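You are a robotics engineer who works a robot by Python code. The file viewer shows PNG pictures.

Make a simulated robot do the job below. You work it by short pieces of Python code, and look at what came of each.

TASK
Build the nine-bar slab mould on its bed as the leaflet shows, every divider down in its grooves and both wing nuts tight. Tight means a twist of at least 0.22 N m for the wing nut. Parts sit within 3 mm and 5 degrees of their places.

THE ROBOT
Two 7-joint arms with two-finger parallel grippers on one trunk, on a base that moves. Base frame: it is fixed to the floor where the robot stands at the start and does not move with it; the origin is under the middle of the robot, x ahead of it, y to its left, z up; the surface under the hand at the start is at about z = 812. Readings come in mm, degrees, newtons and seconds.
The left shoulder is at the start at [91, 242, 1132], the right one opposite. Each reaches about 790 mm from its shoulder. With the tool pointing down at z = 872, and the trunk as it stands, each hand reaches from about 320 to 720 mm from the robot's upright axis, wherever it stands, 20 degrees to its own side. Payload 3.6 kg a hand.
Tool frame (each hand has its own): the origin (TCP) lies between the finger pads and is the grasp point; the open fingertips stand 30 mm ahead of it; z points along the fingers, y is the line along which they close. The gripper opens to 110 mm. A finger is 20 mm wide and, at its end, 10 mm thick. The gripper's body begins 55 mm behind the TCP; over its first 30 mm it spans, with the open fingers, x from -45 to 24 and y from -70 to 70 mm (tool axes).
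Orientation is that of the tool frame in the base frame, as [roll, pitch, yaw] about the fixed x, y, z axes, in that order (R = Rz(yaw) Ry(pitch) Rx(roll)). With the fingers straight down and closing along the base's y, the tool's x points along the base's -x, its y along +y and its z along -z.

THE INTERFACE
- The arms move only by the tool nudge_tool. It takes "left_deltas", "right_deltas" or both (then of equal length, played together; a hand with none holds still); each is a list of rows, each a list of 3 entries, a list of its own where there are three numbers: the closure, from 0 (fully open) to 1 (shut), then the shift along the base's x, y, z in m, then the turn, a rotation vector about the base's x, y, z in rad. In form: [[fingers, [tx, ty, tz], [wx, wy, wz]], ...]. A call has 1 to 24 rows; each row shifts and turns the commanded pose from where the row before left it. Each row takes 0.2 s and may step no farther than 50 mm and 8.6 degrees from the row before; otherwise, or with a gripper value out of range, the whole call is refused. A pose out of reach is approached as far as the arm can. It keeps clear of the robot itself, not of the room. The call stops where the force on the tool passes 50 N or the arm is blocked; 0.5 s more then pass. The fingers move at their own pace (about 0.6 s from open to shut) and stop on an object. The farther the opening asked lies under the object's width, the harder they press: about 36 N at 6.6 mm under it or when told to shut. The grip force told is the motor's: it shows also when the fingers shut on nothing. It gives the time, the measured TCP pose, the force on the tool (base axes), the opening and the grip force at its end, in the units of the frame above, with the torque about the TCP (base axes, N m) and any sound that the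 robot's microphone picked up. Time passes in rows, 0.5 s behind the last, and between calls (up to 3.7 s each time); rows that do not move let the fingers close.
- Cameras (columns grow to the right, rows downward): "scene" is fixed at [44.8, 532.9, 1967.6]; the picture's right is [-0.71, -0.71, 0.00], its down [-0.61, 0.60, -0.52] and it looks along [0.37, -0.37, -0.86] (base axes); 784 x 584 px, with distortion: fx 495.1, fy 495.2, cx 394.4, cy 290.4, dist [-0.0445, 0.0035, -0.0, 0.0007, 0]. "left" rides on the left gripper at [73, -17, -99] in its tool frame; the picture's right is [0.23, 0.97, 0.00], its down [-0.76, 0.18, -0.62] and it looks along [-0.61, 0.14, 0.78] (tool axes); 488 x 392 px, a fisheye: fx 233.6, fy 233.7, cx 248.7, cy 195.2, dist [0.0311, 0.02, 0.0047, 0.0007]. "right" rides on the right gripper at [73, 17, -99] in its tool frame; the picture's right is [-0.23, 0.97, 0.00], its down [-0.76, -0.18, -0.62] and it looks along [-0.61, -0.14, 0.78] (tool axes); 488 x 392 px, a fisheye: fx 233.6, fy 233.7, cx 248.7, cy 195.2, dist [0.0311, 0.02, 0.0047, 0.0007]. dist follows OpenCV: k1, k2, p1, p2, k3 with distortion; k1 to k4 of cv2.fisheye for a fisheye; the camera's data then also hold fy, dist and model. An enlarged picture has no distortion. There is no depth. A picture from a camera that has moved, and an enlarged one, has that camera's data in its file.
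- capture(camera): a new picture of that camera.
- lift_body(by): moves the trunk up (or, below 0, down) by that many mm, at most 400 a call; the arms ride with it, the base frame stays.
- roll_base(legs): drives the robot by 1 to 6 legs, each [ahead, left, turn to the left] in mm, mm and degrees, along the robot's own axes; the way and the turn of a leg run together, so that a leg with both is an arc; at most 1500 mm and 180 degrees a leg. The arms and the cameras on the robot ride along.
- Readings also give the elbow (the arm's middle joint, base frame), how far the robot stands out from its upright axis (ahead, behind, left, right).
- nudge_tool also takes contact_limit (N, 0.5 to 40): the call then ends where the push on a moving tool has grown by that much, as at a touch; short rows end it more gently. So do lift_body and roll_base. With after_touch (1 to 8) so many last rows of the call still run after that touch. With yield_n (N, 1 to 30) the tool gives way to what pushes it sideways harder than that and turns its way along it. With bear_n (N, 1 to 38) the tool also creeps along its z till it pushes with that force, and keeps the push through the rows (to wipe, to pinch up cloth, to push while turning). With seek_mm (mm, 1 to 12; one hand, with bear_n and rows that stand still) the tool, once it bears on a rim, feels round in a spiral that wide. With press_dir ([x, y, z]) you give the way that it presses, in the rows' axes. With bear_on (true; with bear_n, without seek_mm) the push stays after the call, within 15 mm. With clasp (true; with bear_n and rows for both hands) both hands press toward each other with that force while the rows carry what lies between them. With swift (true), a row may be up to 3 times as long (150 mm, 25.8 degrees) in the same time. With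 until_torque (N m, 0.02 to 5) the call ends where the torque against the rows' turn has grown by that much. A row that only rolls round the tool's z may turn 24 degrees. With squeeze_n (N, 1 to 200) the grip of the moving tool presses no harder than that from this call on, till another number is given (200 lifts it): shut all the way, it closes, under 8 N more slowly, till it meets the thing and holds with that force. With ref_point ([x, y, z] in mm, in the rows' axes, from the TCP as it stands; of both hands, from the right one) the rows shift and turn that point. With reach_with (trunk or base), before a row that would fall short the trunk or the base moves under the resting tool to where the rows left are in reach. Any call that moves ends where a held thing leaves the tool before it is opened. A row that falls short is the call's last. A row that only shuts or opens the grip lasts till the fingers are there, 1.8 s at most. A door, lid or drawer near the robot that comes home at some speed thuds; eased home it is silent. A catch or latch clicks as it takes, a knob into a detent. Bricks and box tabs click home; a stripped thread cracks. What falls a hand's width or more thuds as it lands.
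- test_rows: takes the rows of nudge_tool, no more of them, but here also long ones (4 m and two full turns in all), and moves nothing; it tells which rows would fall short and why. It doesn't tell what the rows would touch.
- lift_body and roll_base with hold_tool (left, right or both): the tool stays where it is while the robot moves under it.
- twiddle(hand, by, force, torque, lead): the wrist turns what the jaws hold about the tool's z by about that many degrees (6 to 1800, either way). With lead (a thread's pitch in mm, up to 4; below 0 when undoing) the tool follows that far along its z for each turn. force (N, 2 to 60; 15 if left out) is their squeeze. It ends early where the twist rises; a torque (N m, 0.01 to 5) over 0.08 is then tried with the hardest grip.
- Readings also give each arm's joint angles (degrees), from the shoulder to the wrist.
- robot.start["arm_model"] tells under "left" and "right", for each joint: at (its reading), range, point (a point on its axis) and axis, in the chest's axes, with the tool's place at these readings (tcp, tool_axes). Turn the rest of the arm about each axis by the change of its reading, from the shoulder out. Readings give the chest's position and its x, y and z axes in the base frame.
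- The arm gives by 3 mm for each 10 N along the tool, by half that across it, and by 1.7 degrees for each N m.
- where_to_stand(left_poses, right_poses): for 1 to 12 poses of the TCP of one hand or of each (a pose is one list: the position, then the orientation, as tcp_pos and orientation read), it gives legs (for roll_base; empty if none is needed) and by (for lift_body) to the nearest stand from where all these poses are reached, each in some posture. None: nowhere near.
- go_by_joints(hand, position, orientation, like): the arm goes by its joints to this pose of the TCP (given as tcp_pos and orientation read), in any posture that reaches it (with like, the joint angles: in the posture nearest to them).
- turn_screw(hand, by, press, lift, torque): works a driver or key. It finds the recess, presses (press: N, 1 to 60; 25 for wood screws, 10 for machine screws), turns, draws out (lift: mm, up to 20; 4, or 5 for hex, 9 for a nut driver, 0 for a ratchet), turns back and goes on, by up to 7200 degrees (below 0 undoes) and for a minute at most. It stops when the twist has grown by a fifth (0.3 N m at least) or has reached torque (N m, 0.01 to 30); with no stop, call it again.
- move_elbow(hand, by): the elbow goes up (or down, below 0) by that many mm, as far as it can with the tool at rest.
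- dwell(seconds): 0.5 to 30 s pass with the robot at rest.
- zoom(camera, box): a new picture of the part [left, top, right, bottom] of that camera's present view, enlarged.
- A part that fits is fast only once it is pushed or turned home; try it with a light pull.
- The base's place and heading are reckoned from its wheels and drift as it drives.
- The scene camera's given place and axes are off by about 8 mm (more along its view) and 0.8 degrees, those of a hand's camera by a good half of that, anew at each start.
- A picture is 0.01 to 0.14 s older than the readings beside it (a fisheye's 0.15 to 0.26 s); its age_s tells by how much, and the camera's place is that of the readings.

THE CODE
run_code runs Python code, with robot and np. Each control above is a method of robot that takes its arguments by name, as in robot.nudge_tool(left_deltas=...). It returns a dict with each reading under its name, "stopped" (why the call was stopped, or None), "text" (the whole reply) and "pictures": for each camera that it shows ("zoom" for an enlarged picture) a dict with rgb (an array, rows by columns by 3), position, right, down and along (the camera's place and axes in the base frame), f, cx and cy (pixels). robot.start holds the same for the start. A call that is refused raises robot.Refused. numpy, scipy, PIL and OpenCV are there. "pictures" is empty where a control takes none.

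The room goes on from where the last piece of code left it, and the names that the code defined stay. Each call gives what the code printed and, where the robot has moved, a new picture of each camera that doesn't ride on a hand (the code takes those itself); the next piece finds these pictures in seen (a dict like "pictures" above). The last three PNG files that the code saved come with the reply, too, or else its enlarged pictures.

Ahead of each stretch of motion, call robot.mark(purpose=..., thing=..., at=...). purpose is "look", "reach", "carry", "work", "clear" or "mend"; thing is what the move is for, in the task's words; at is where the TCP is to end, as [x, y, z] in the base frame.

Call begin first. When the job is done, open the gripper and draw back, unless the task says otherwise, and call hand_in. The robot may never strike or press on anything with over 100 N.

Request:
begin()

```text
The code runs in /workdir/runs/start0.
clock: 0.0
left_tcp_pos: [347.4, -18.2, 1148.7]
left_orientation: [180.0, 0.1, 179.9]
left_force: [0.4, 0.3, -0.2]
left_torque: [0.03, 0.02, 0.0]
left_finger_gap: 109.9
left_grasp_force: 0.1
left_joint angles: [142.8, 10.7, -92.7, 103.0, 163.9, -104.7, 122.9]
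left_elbow: [326.3, 273.4, 1338.3]
right_tcp_pos: [347.4, -450.8, 1078.8]
right_orientation: [180.0, 0.0, -179.9]
right_force: [0.3, -0.4, 0.4]
right_torque: [-0.01, 0.02, 0.01]
right_finger_gap: 110.1
right_grasp_force: 0.1
right_joint angles: [33.6, 115.3, -12.1, 118.2, 150.8, -108.3, 55.0]
right_elbow: [68.6, -526.8, 1260.3]
trunk travel left (down, up): [-249.0, 514.0]
robot x, y, heading: [3.5, -0.1, -0.1]
stands out: [410.0, 270.0, 321.0, 600.0]
chest position: [71.4, -1.1, 1136.4]
chest axes: [[0.9803, 0.0, -0.1975], [0.0, 1.0, 0.0002], [0.1975, -0.0002, 0.9803]]
at 0 s; pictures: scene
```

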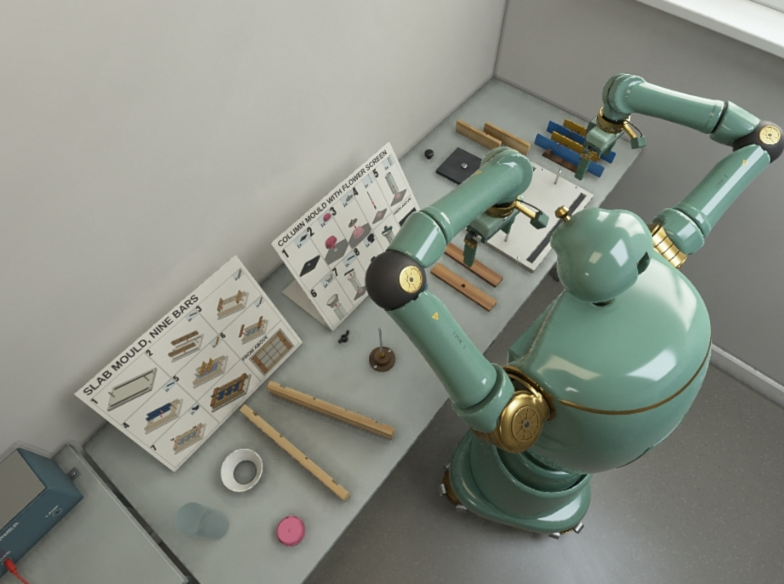

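```python
from PIL import Image
import os
print(os.getcwd())
def save(p,name,scale=1):
    im=Image.fromarray(p['rgb'].astype(np.uint8))
    if scale!=1: im=im.resize((int(im.width*scale),int(im.height*scale)),Image.LANCZOS)
    im.save(name)
z=robot.zoom(camera='scene',box=[70,250,310,480]); p=z['pictures']['zoom']; print(p['rgb'].shape,{k:v for k,v in p.items() if k!='rgb'}); save(p,'leaf.png')
z=robot.zoom(camera='scene',box=[410,90,650,330]); save(z['pictures']['zoom'],'parts.png')
print(robot.start.keys())
print(robot.start['arm_model'])
```

```text
/workdir/runs/start0
(585, 784, 3) {'position': array([  44.8,  532.9, 1967.6]), 'right': array([-0.7064, -0.7078,  0.    ]), 'down': array([-0.6056,  0.6044, -0.5177]), 'along': array([ 0.3664, -0.3657, -0.8556]), 'f': 1227.0, 'cx': 909.9, 'cy': 102.2, 'age_s': 0.123}
dict_keys(['stopped', 'text', 'clock', 'left_tcp_pos', 'left_orientation', 'left_force', 'left_torque', 'left_finger_gap', 'left_grasp_force', 'left_joint angles', 'left_elbow', 'right_tcp_pos', 'right_orientation', 'right_force', 'right_torque', 'right_finger_gap', 'right_grasp_force', 'right_joint angles', 'right_elbow', 'trunk travel left (down, up)', 'robot x, y, heading', 'stands out', 'chest position', 'chest axes', 'pictures', 'arm_model'])
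{'left': {'at': [142.8, 10.73, -92.69, 102.96, 163.86, -104.71, 122.94], 'range': [[-66.0, 170.0], [-23.0, 147.0], [-147.0, 147.0], [2.0, 144.0], [-164.0, 164.0], [-164.0, 164.0], [-172.0, 172.0]], 'point': [[19.4, 173.9, 0.1], [19.4, 241.9, 0.1], [75.0, 259.4, 73.4], [209.0, 271.5, 247.9], [228.1, 178.4, 265.5], [230.6, -17.1, 254.0], [241.4, -17.1, 200.1]], 'axis': [[0.0, -1.0, 0.0002], [-0.7968, 0.0002, 0.6042], [-0.5937, -0.1864, -0.7828], [0.7907, 0.046, -0.6105], [-0.0128, 0.9982, 0.0586], [-0.8114, 0.4703, 0.3471], [-0.1972, -0.0002, 0.9804]], 'slides': [False, False, False, False, False, False, False], 'tcp': [268.0, -17.1, 67.8], 'tool_axes': [[-0.9804, -0.0006, -0.1972], [-0.0006, 1.0, 0.0001], [0.1972, 0.0002, -0.9804]]}, 'right': {'at': [33.58, 115.25, -12.07, 118.21, 150.76, -108.31, 55.04], 'range': [[-66.0, 170.0], [-23.0, 147.0], [-147.0, 147.0], [2.0, 144.0], [-164.0, 164.0], [-164.0, 164.0], [-172.0, 172.0]], 'point': [[19.4, -173.4, 0.2], [19.4, -241.5, 0.2], [-2.7, -326.1, 33.5], [-27.4, -526.2, 122.3], [64.1, -518.6, 152.4], [244.6, -450.2, 185.8], [255.4, -450.3, 131.8]], 'axis': [[0.0, -1.0, 0.0002], [-0.8329, -0.0001, -0.5535], [-0.2361, -0.9044, 0.3555], [-0.3153, 0.4174, 0.8523], [0.9216, 0.3489, 0.1701], [0.795, -0.4958, -0.3496], [0.1972, -0.0012, -0.9804]], 'slides': [False, False, False, False, False, False, False], 'tcp': [282.0, -450.5, -0.5], 'tool_axes': [[-0.9804, -0.0014, -0.1972], [-0.0011, 1.0, -0.0015], [0.1972, -0.0012, -0.9804]]}}
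at 0 s; pictures: leaf.png, parts.png
```

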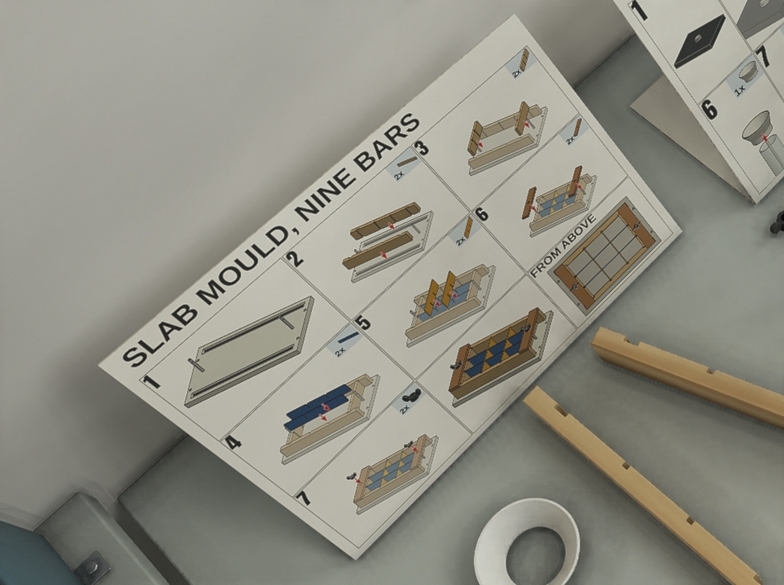

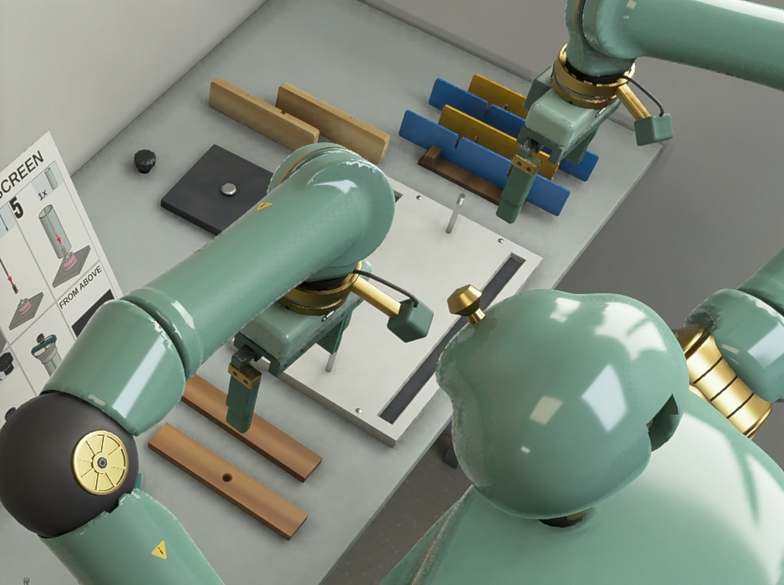

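```python
import cv2
def zoom(cam,box):
    return robot.zoom(camera=cam,box=[int(b) for b in box])['pictures']['zoom']
def ray(p,u,v):
    d=np.array(p['along'])+np.array(p['right'])*(u-p['cx'])/p['f']+np.array(p['down'])*(v-p['cy'])/p['f']
    return d/np.linalg.norm(d)
def proj(p,X):
    X=np.array(X,float)-np.array(p['position'])
    z=X@np.array(p['along'])
    return np.stack([p['cx']+p['f']*(X@np.array(p['right']))/z,p['cy']+p['f']*(X@np.array(p['down']))/z],-1)
pl=zoom('scene',[70,250,310,480])
corn=np.array([[99,365],[515,15],[682,233],[356,559]],float)
rays=[ray(pl,*c) for c in corn]
W,H=1800,1270
dst=np.array([[0,0],[W,0],[W,H],[0,H]],np.float32)
out=np.zeros((H,W,3),np.float32); wt=np.zeros((H,W,1),np.float32)
for x0 in range(70,280,55):
    for y0 in range(245,460,45):
        p=zoom('scene',[x0,y0,x0+100,y0+75])
        src=np.array([proj(p,np.array(p['position'])+1000*r) for r in rays],np.float32)
        M=cv2.getPerspectiveTransform(src,dst)
        im=cv2.warpPerspective(p['rgb'].astype(np.float32),M,(W,H),flags=cv2.INTER_CUBIC)
        m=np.zeros(p['rgb'].shape[:2],np.float32); m[6:-6,6:-6]=1
        m=cv2.warpPerspective(m,M,(W,H))[...,None]
        out+=im*m; wt+=m
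L=np.clip(out/np.maximum(wt,1e-6),0,255).astype(np.uint8)
Image.fromarray(L).save('leaf_full.png')
Image.fromarray(L[:700,:]).save('leaf_a.png'); Image.fromarray(L[550:,:]).save('leaf_b.png')
```

```text
at 0 s; pictures: leaf_full.png, leaf_a.png, leaf_b.png
```

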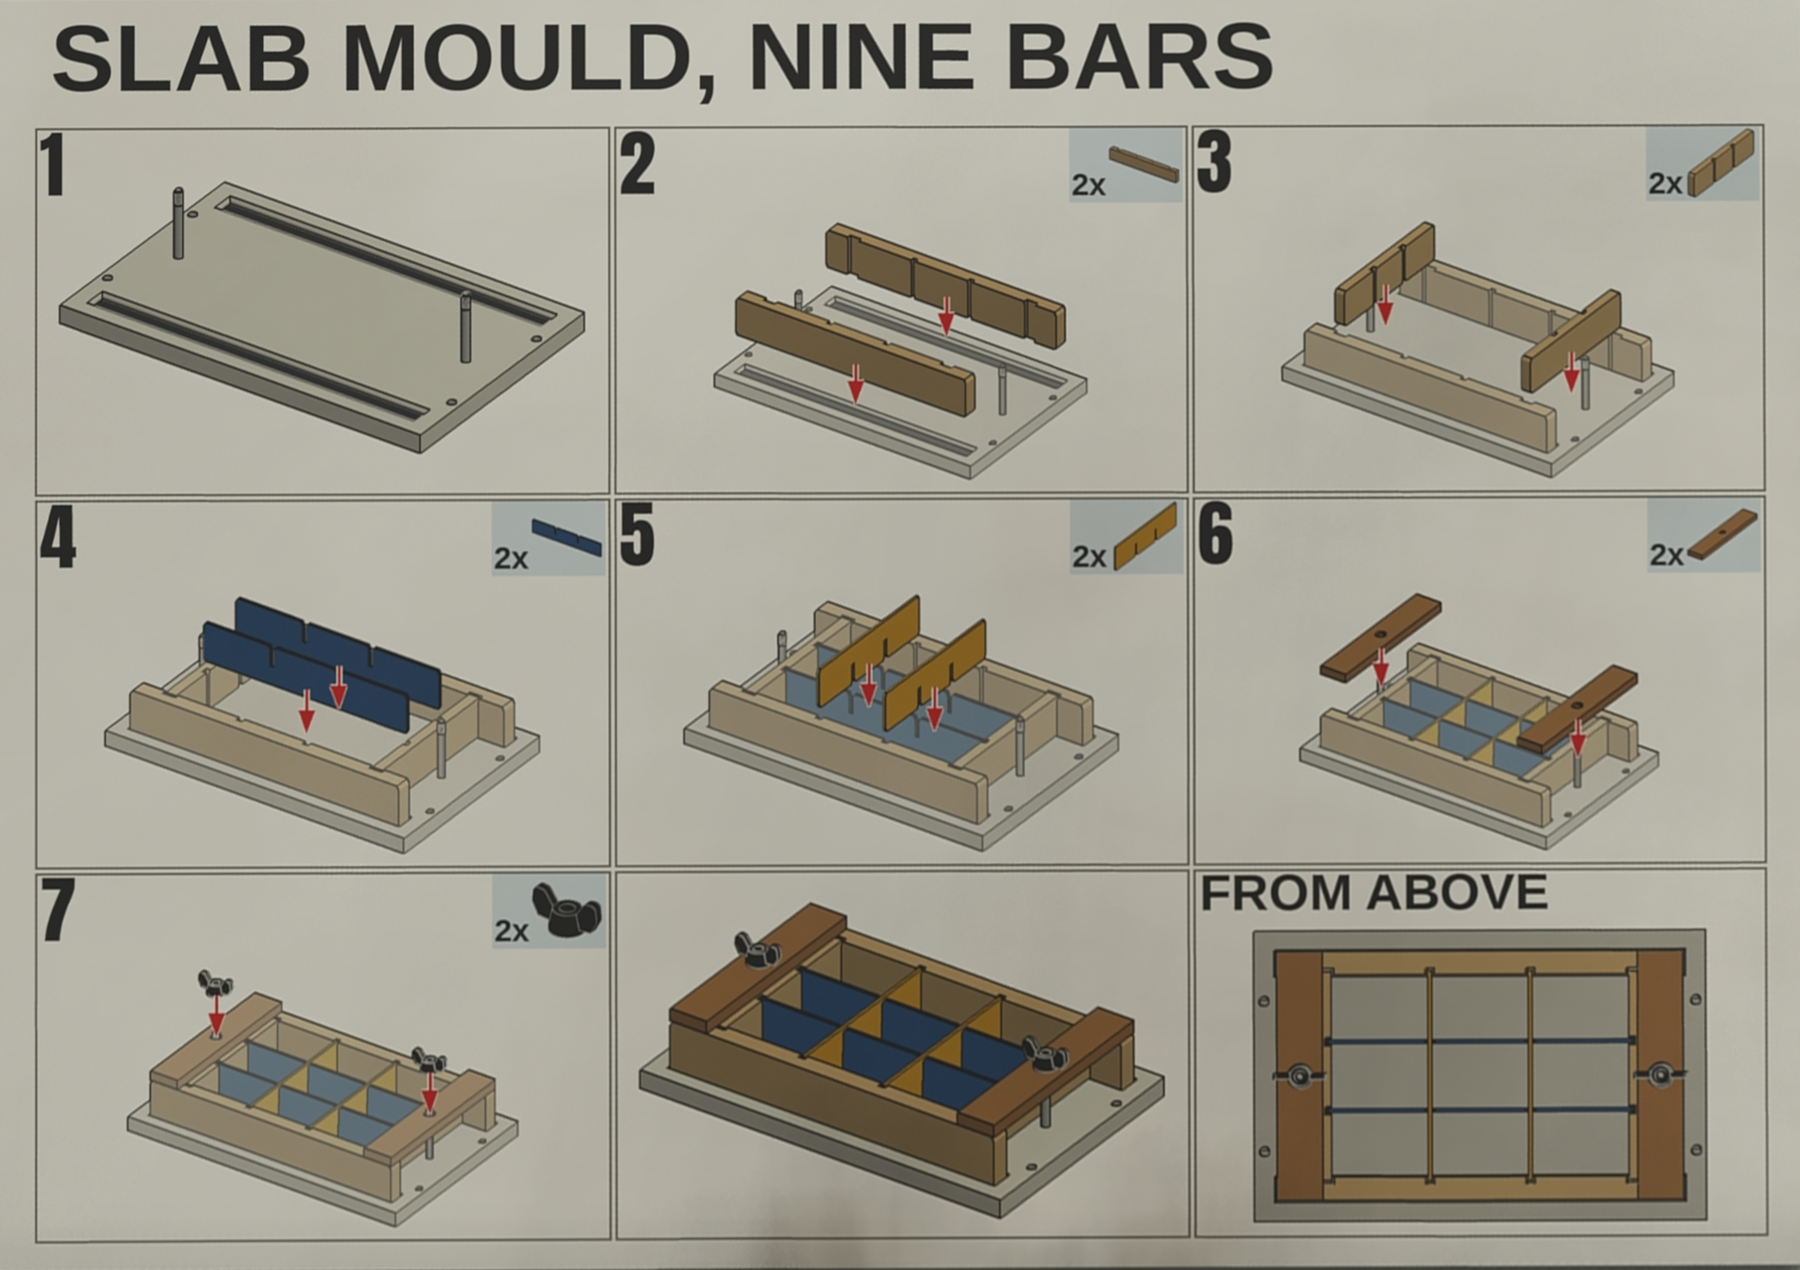

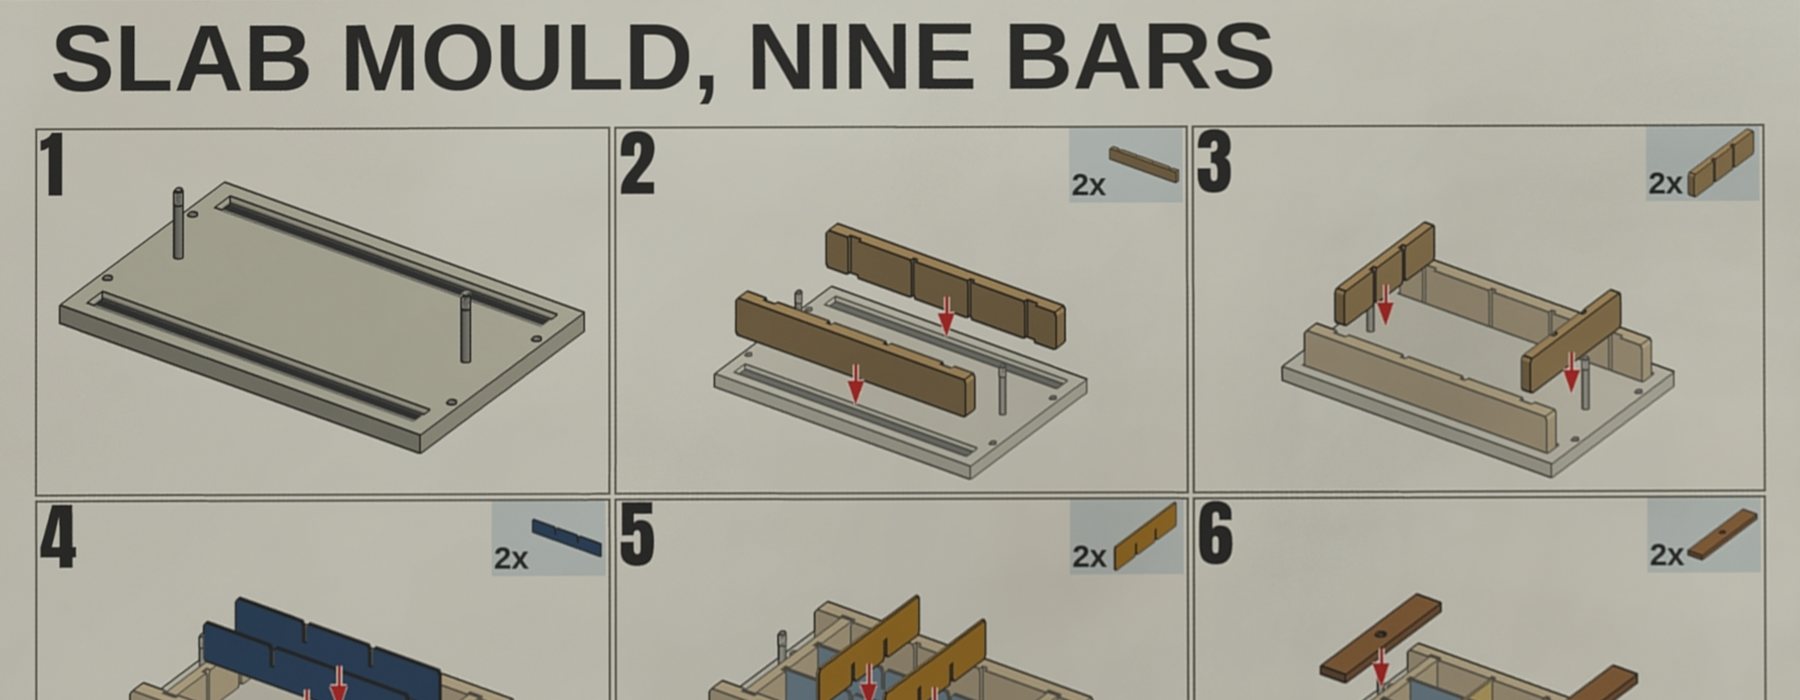

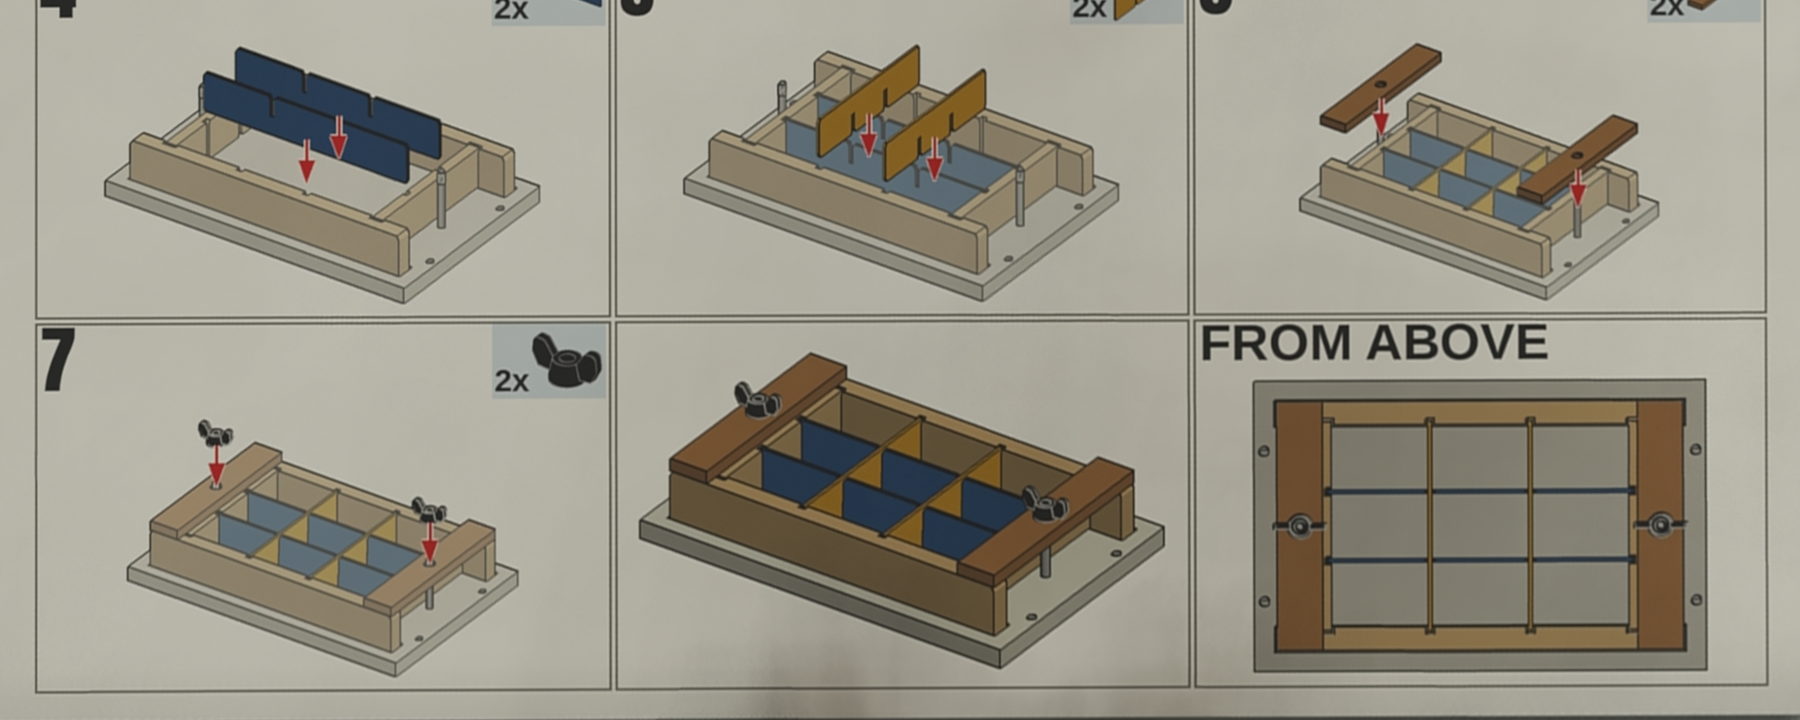

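```python
cl=robot.capture(camera='left'); cr=robot.capture(camera='right')
PL0=cl['pictures']['left']; PR0=cr['pictures']['right']
print({k:v for k,v in PL0.items() if k!='rgb'}); print({k:v for k,v in PR0.items() if k!='rgb'})
save(PL0,'l.png',2); save(PR0,'r.png',2)
ps1=zoom('scene',[220,310,460,520]); save(ps1,'s1.png',1.5)
```

```text
{'position': array([ 274.6,  -34.7, 1248.2]), 'right': array([-2.275e-01,  9.738e-01,  7.000e-04]), 'down': array([0.7623, 0.1776, 0.6224]), 'along': array([ 0.606 ,  0.1421, -0.7827]), 'f': 233.6, 'cx': 248.7, 'cy': 195.2, 'fy': 233.7, 'dist': array([0.0311, 0.02  , 0.0047, 0.0007]), 'model': 'fisheye', 'age_s': 0.253}
{'position': array([ 275.5, -434.4, 1178.3]), 'right': array([ 2.257e-01,  9.742e-01, -2.000e-04]), 'down': array([ 0.7623, -0.1765,  0.6227]), 'along': array([ 0.6065, -0.1408, -0.7825]), 'f': 233.6, 'cx': 248.7, 'cy': 195.2, 'fy': 233.7, 'dist': array([0.0311, 0.02  , 0.0047, 0.0007]), 'model': 'fisheye', 'age_s': 0.178}
at 0 s; pictures: l.png, r.png, s1.png
```

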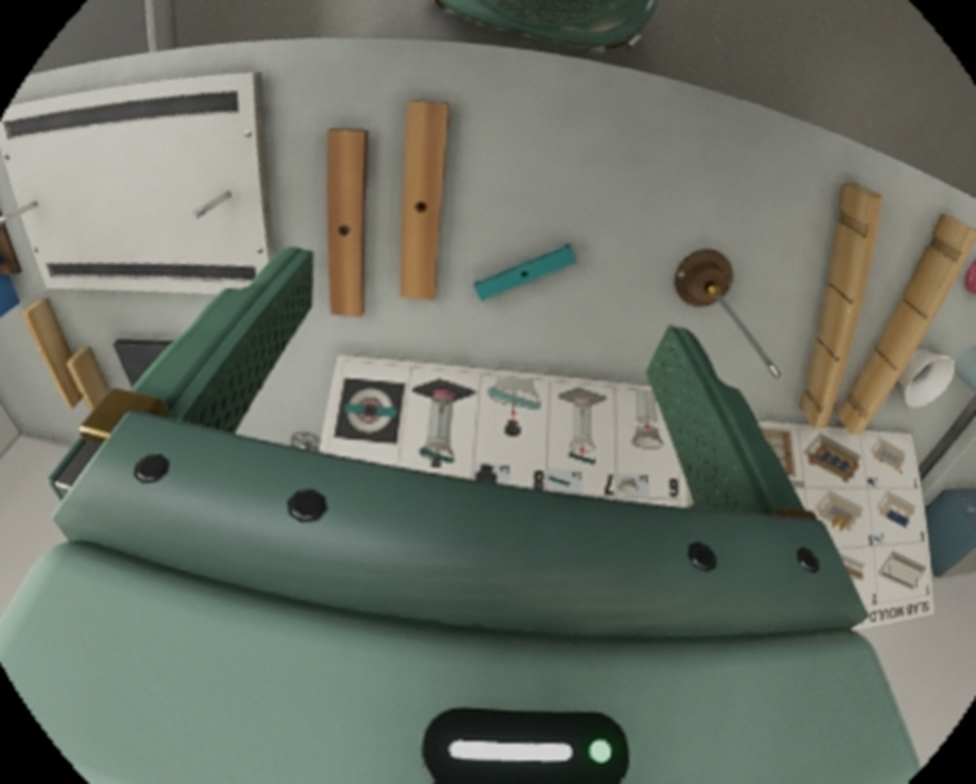

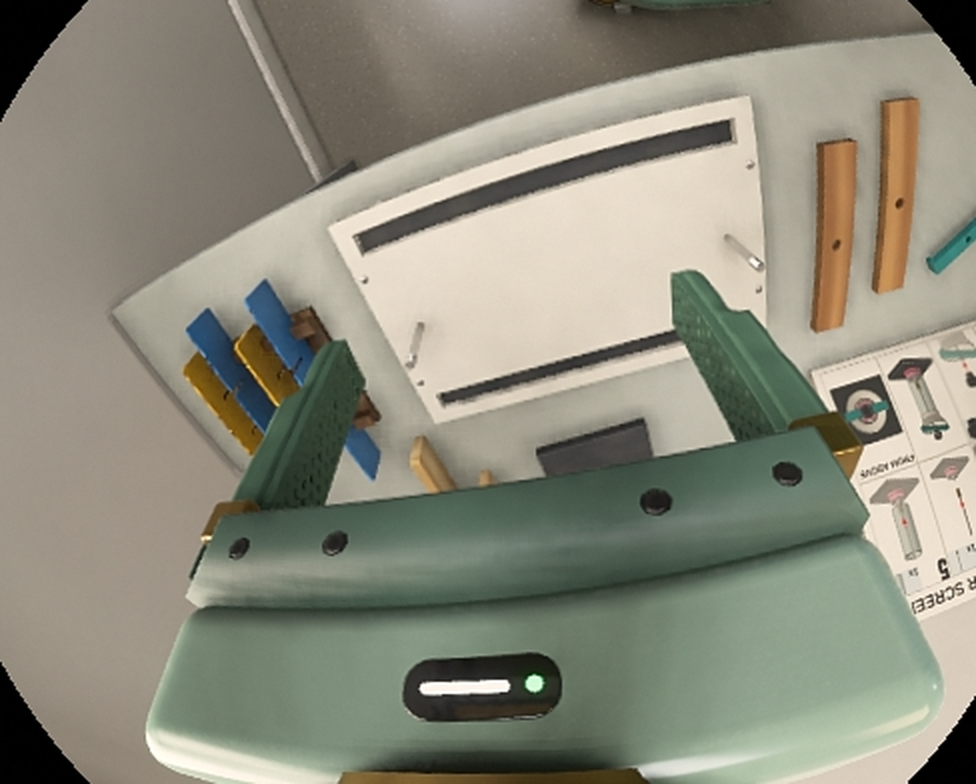

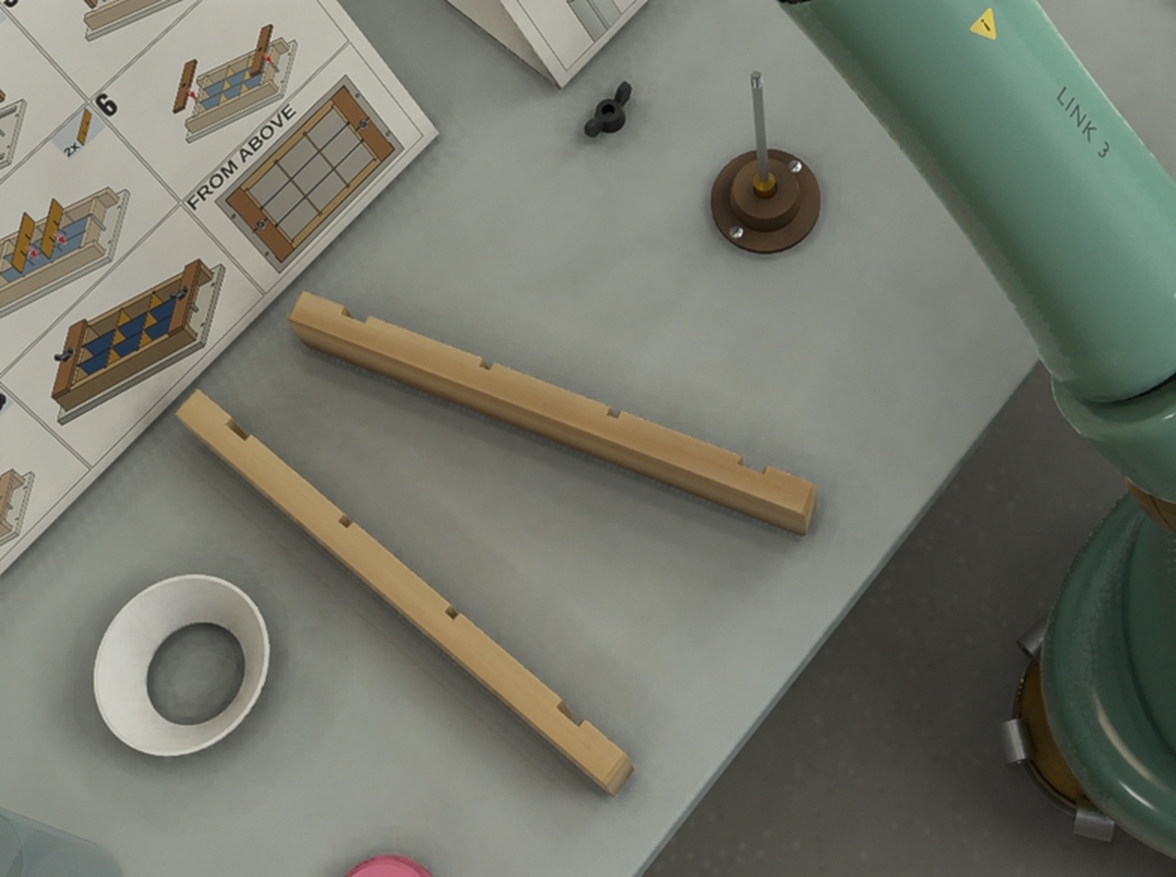

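```python
import pickle
DB={}
def tile(cam,x0,y0,x1,y1,w,h):
    ps=[]
    xs=np.arange(x0,x1-w*0.2,w*0.8); ys=np.arange(y0,y1-h*0.2,h*0.8)
    for x in xs:
        for y in ys:
            Wd,Hd=(784,584) if cam=='scene' else (488,392)
            xx=min(x,Wd-w); yy=min(y,Hd-h)
            try: ps.append(zoom(cam,[xx,yy,xx+w,yy+h]))
            except Exception as e: print('fail',xx,yy,e)
    return ps
def ortho(ps,z,xr,yr,s=2.0):
    # picture: up = +x, left = +y ; s px per mm
    Hh=int((xr[1]-xr[0])*s); Ww=int((yr[1]-yr[0])*s)
    X=xr[1]-(np.arange(Hh)+.5)/s; Y=yr[1]-(np.arange(Ww)+.5)/s
    P=np.stack([np.repeat(X[:,None],Ww,1),np.repeat(Y[None],Hh,0),np.full((Hh,Ww),z)],-1)
    out=np.zeros((Hh,Ww,3),np.float32); wt=np.zeros((Hh,Ww,1),np.float32)
    for p in ps:
        uv=proj(p,P).astype(np.float32)
        front=((P-p['position'])@p['along'])>1
        h,w=p['rgb'].shape[:2]
        m=np.clip(np.minimum(np.minimum(uv[...,0]-3,w-4-uv[...,0]),np.minimum(uv[...,1]-3,h-4-uv[...,1]))/30,0,1)*front
        im=cv2.remap(p['rgb'],uv[...,0],uv[...,1],cv2.INTER_LINEAR).astype(np.float32)
        out+=im*m[...,None]; wt+=m[...,None]
    return np.clip(out/np.maximum(wt,1e-6),0,255).astype(np.uint8)
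def grid(im,xr,yr,s,step=50):
    im=im.copy()
    for x in np.arange(np.ceil(xr[0]/step)*step,xr[1],step):
        v=int((xr[1]-x)*s); cv2.line(im,(0,v),(12,v),(255,0,0),1); cv2.putText(im,str(int(x)),(14,v+4),0,0.4,(255,0,0),1)
        for y in np.arange(np.ceil(yr[0]/step)*step,yr[1],step):
            u=int((yr[1]-y)*s); cv2.drawMarker(im,(u,v),(255,0,0),cv2.MARKER_CROSS,5,1)
    for y in np.arange(np.ceil(yr[0]/step)*step,yr[1],step):
        u=int((yr[1]-y)*s); cv2.putText(im,str(int(y)),(u-14,12),0,0.4,(255,0,0),1)
    return im
DB['s0']=tile('scene',150,70,660,584,130,98)
DB['l0']=tile('left',0,0,488,260,100,80)
DB['r0']=tile('right',40,10,488,270,100,80)
print([len(DB[k]) for k in DB]); print({k:v for k,v in DB['l0'][8].items() if k!='rgb'},DB['l0'][8]['rgb'].shape)
xr=(150,850); yr=(-900,800)
for k in ['s0','l0','r0']:
    Image.fromarray(grid(ortho(DB[k],812,xr,yr,1.1),xr,yr,1.1)).save(k+'_o.png')
```

```text
[35, 24, 24]
{'position': array([ 274.6,  -34.7, 1248.2]), 'right': array([-2.275e-01,  9.738e-01,  7.000e-04]), 'down': array([0.7623, 0.1776, 0.6224]), 'along': array([ 0.606 ,  0.1421, -0.7827]), 'f': 847.1, 'cx': 431.5, 'cy': 938.8, 'age_s': 0.253} (488, 488, 3)
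at 0 s; pictures: s0_o.png, l0_o.png, r0_o.png
```

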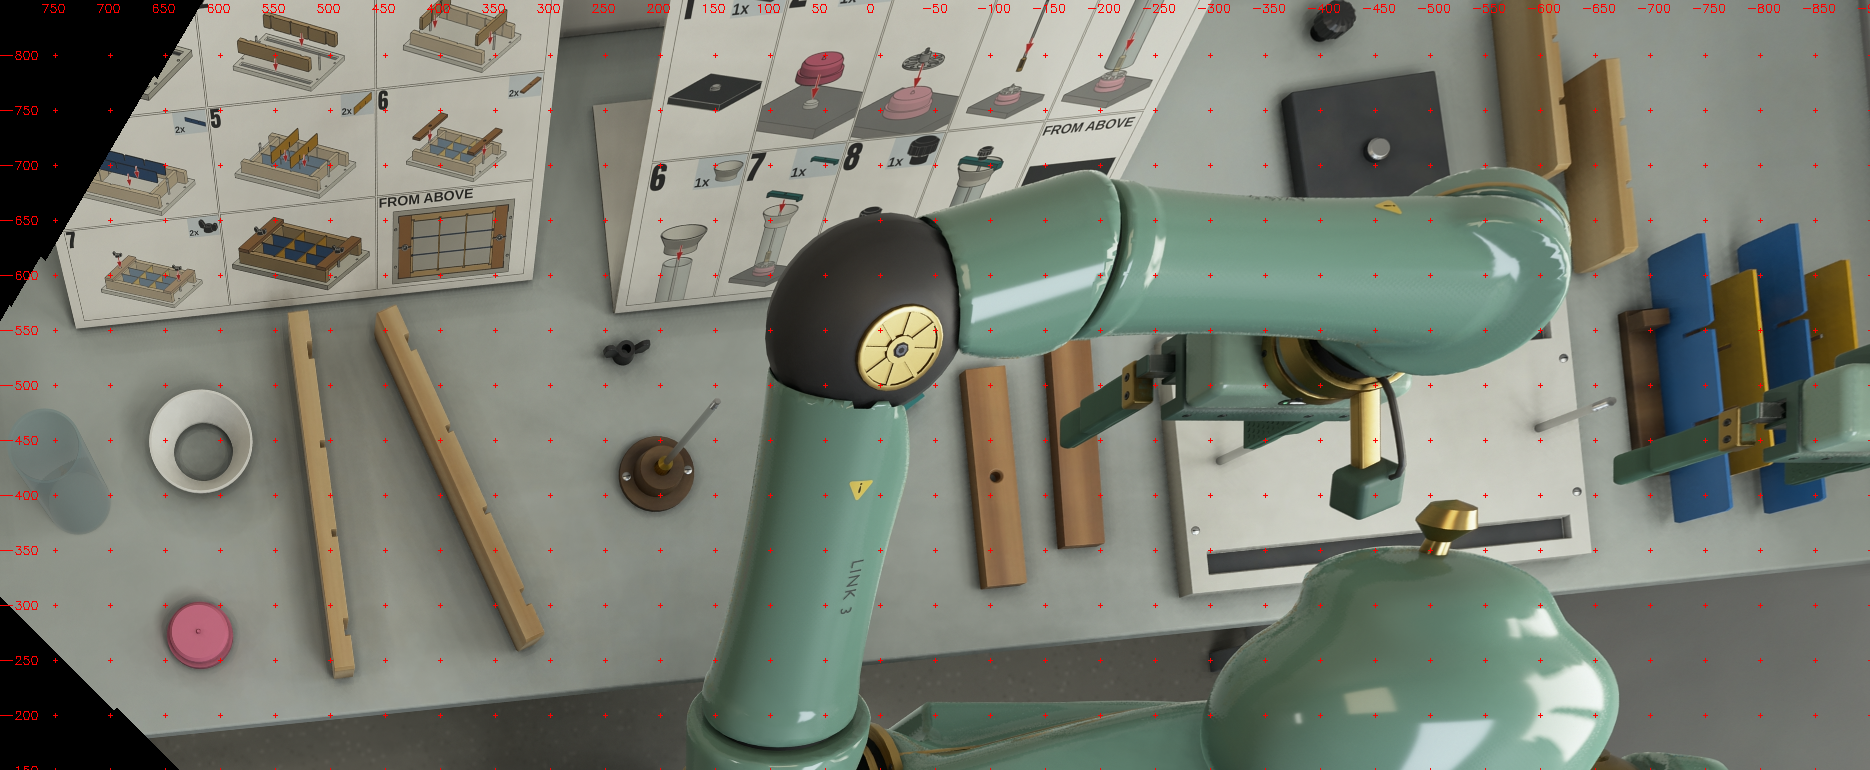

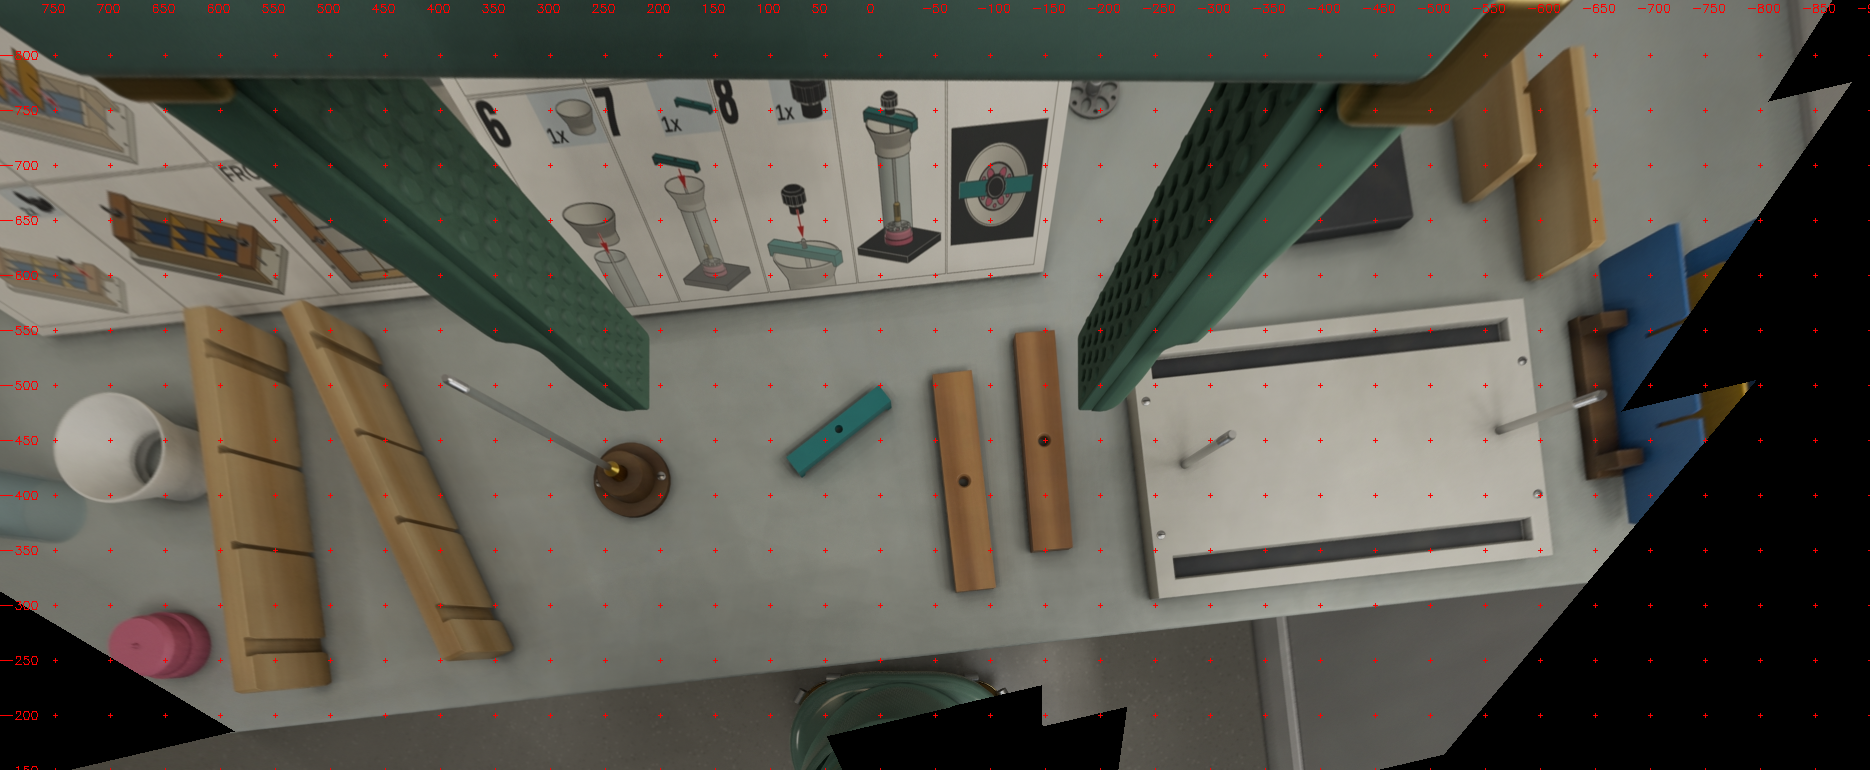

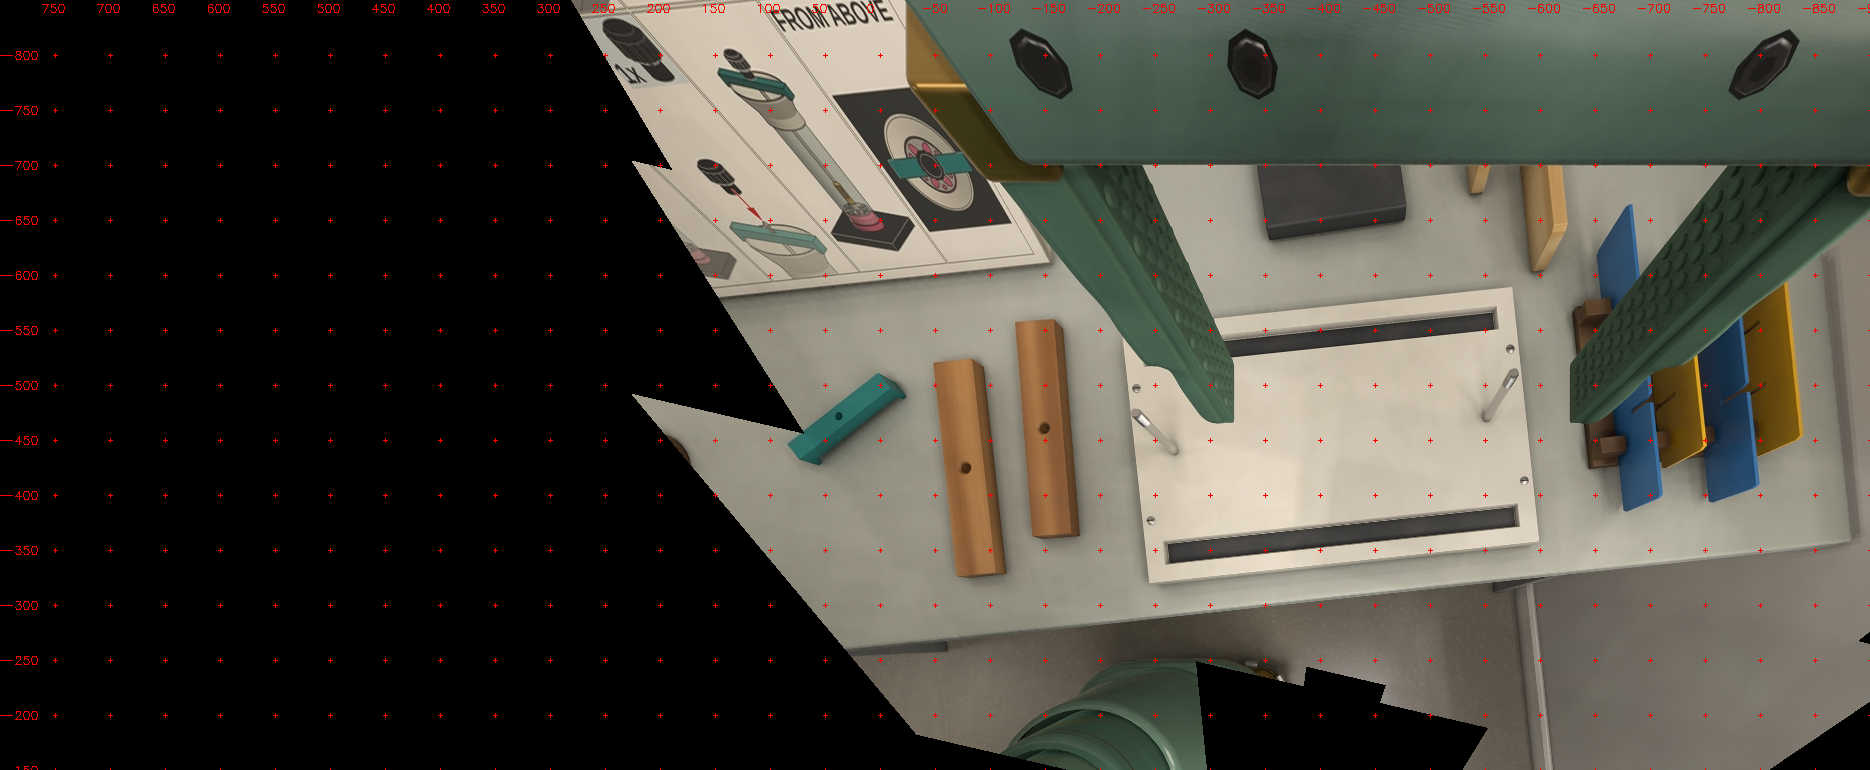

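```python
def view(ps,target,half_mm,size=800,up=None):
    """virtual pinhole view toward target from a set of zooms with one common camera place"""
    c=np.array(ps[0]['position'],float); a=np.array(target,float)-c; D=np.linalg.norm(a); a/=D
    if up is None: up=np.array([0,0,1.]) if abs(a[2])<0.97 else np.array([1.,0,0])
    r=np.cross(a,up); r/=np.linalg.norm(r); d=np.cross(a,r)
    f=size/2*D/half_mm
    u,v=np.meshgrid(np.arange(size)-size/2,np.arange(size)-size/2)
    P=c+1000*(a+u[...,None]/f*r+v[...,None]/f*d)
    out=np.zeros((size,size,3),np.float32); wt=np.zeros((size,size,1),np.float32)
    for p in ps:
        uv=proj(p,P).astype(np.float32); front=((P-p['position'])@p['along'])>1
        h,w=p['rgb'].shape[:2]
        m=np.clip(np.minimum(np.minimum(uv[...,0]-3,w-4-uv[...,0]),np.minimum(uv[...,1]-3,h-4-uv[...,1]))/30,0,1)*front
        if m.max()==0: continue
        im=cv2.remap(p['rgb'],uv[...,0],uv[...,1],cv2.INTER_CUBIC).astype(np.float32)
        out+=im*m[...,None]; wt+=m[...,None]
    return dict(rgb=np.clip(out/np.maximum(wt,1e-6),0,255).astype(np.uint8),position=c,right=r,down=d,along=a,f=f,cx=size/2,cy=size/2)
a=view(DB['s0'],[560,-720,830],190,900); b=view(DB['r0'],[500,-720,830],160,900); c=view(DB['l0'],[600,-620,830],220,900)
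Image.fromarray(np.hstack([a['rgb'],b['rgb']])).save('a.png')
d=view(DB['l0'],[400,440,830],200,900)
Image.fromarray(np.hstack([c['rgb'],d['rgb']])).save('b.png')
```

```text
at 0 s; pictures: a.png, b.png
```

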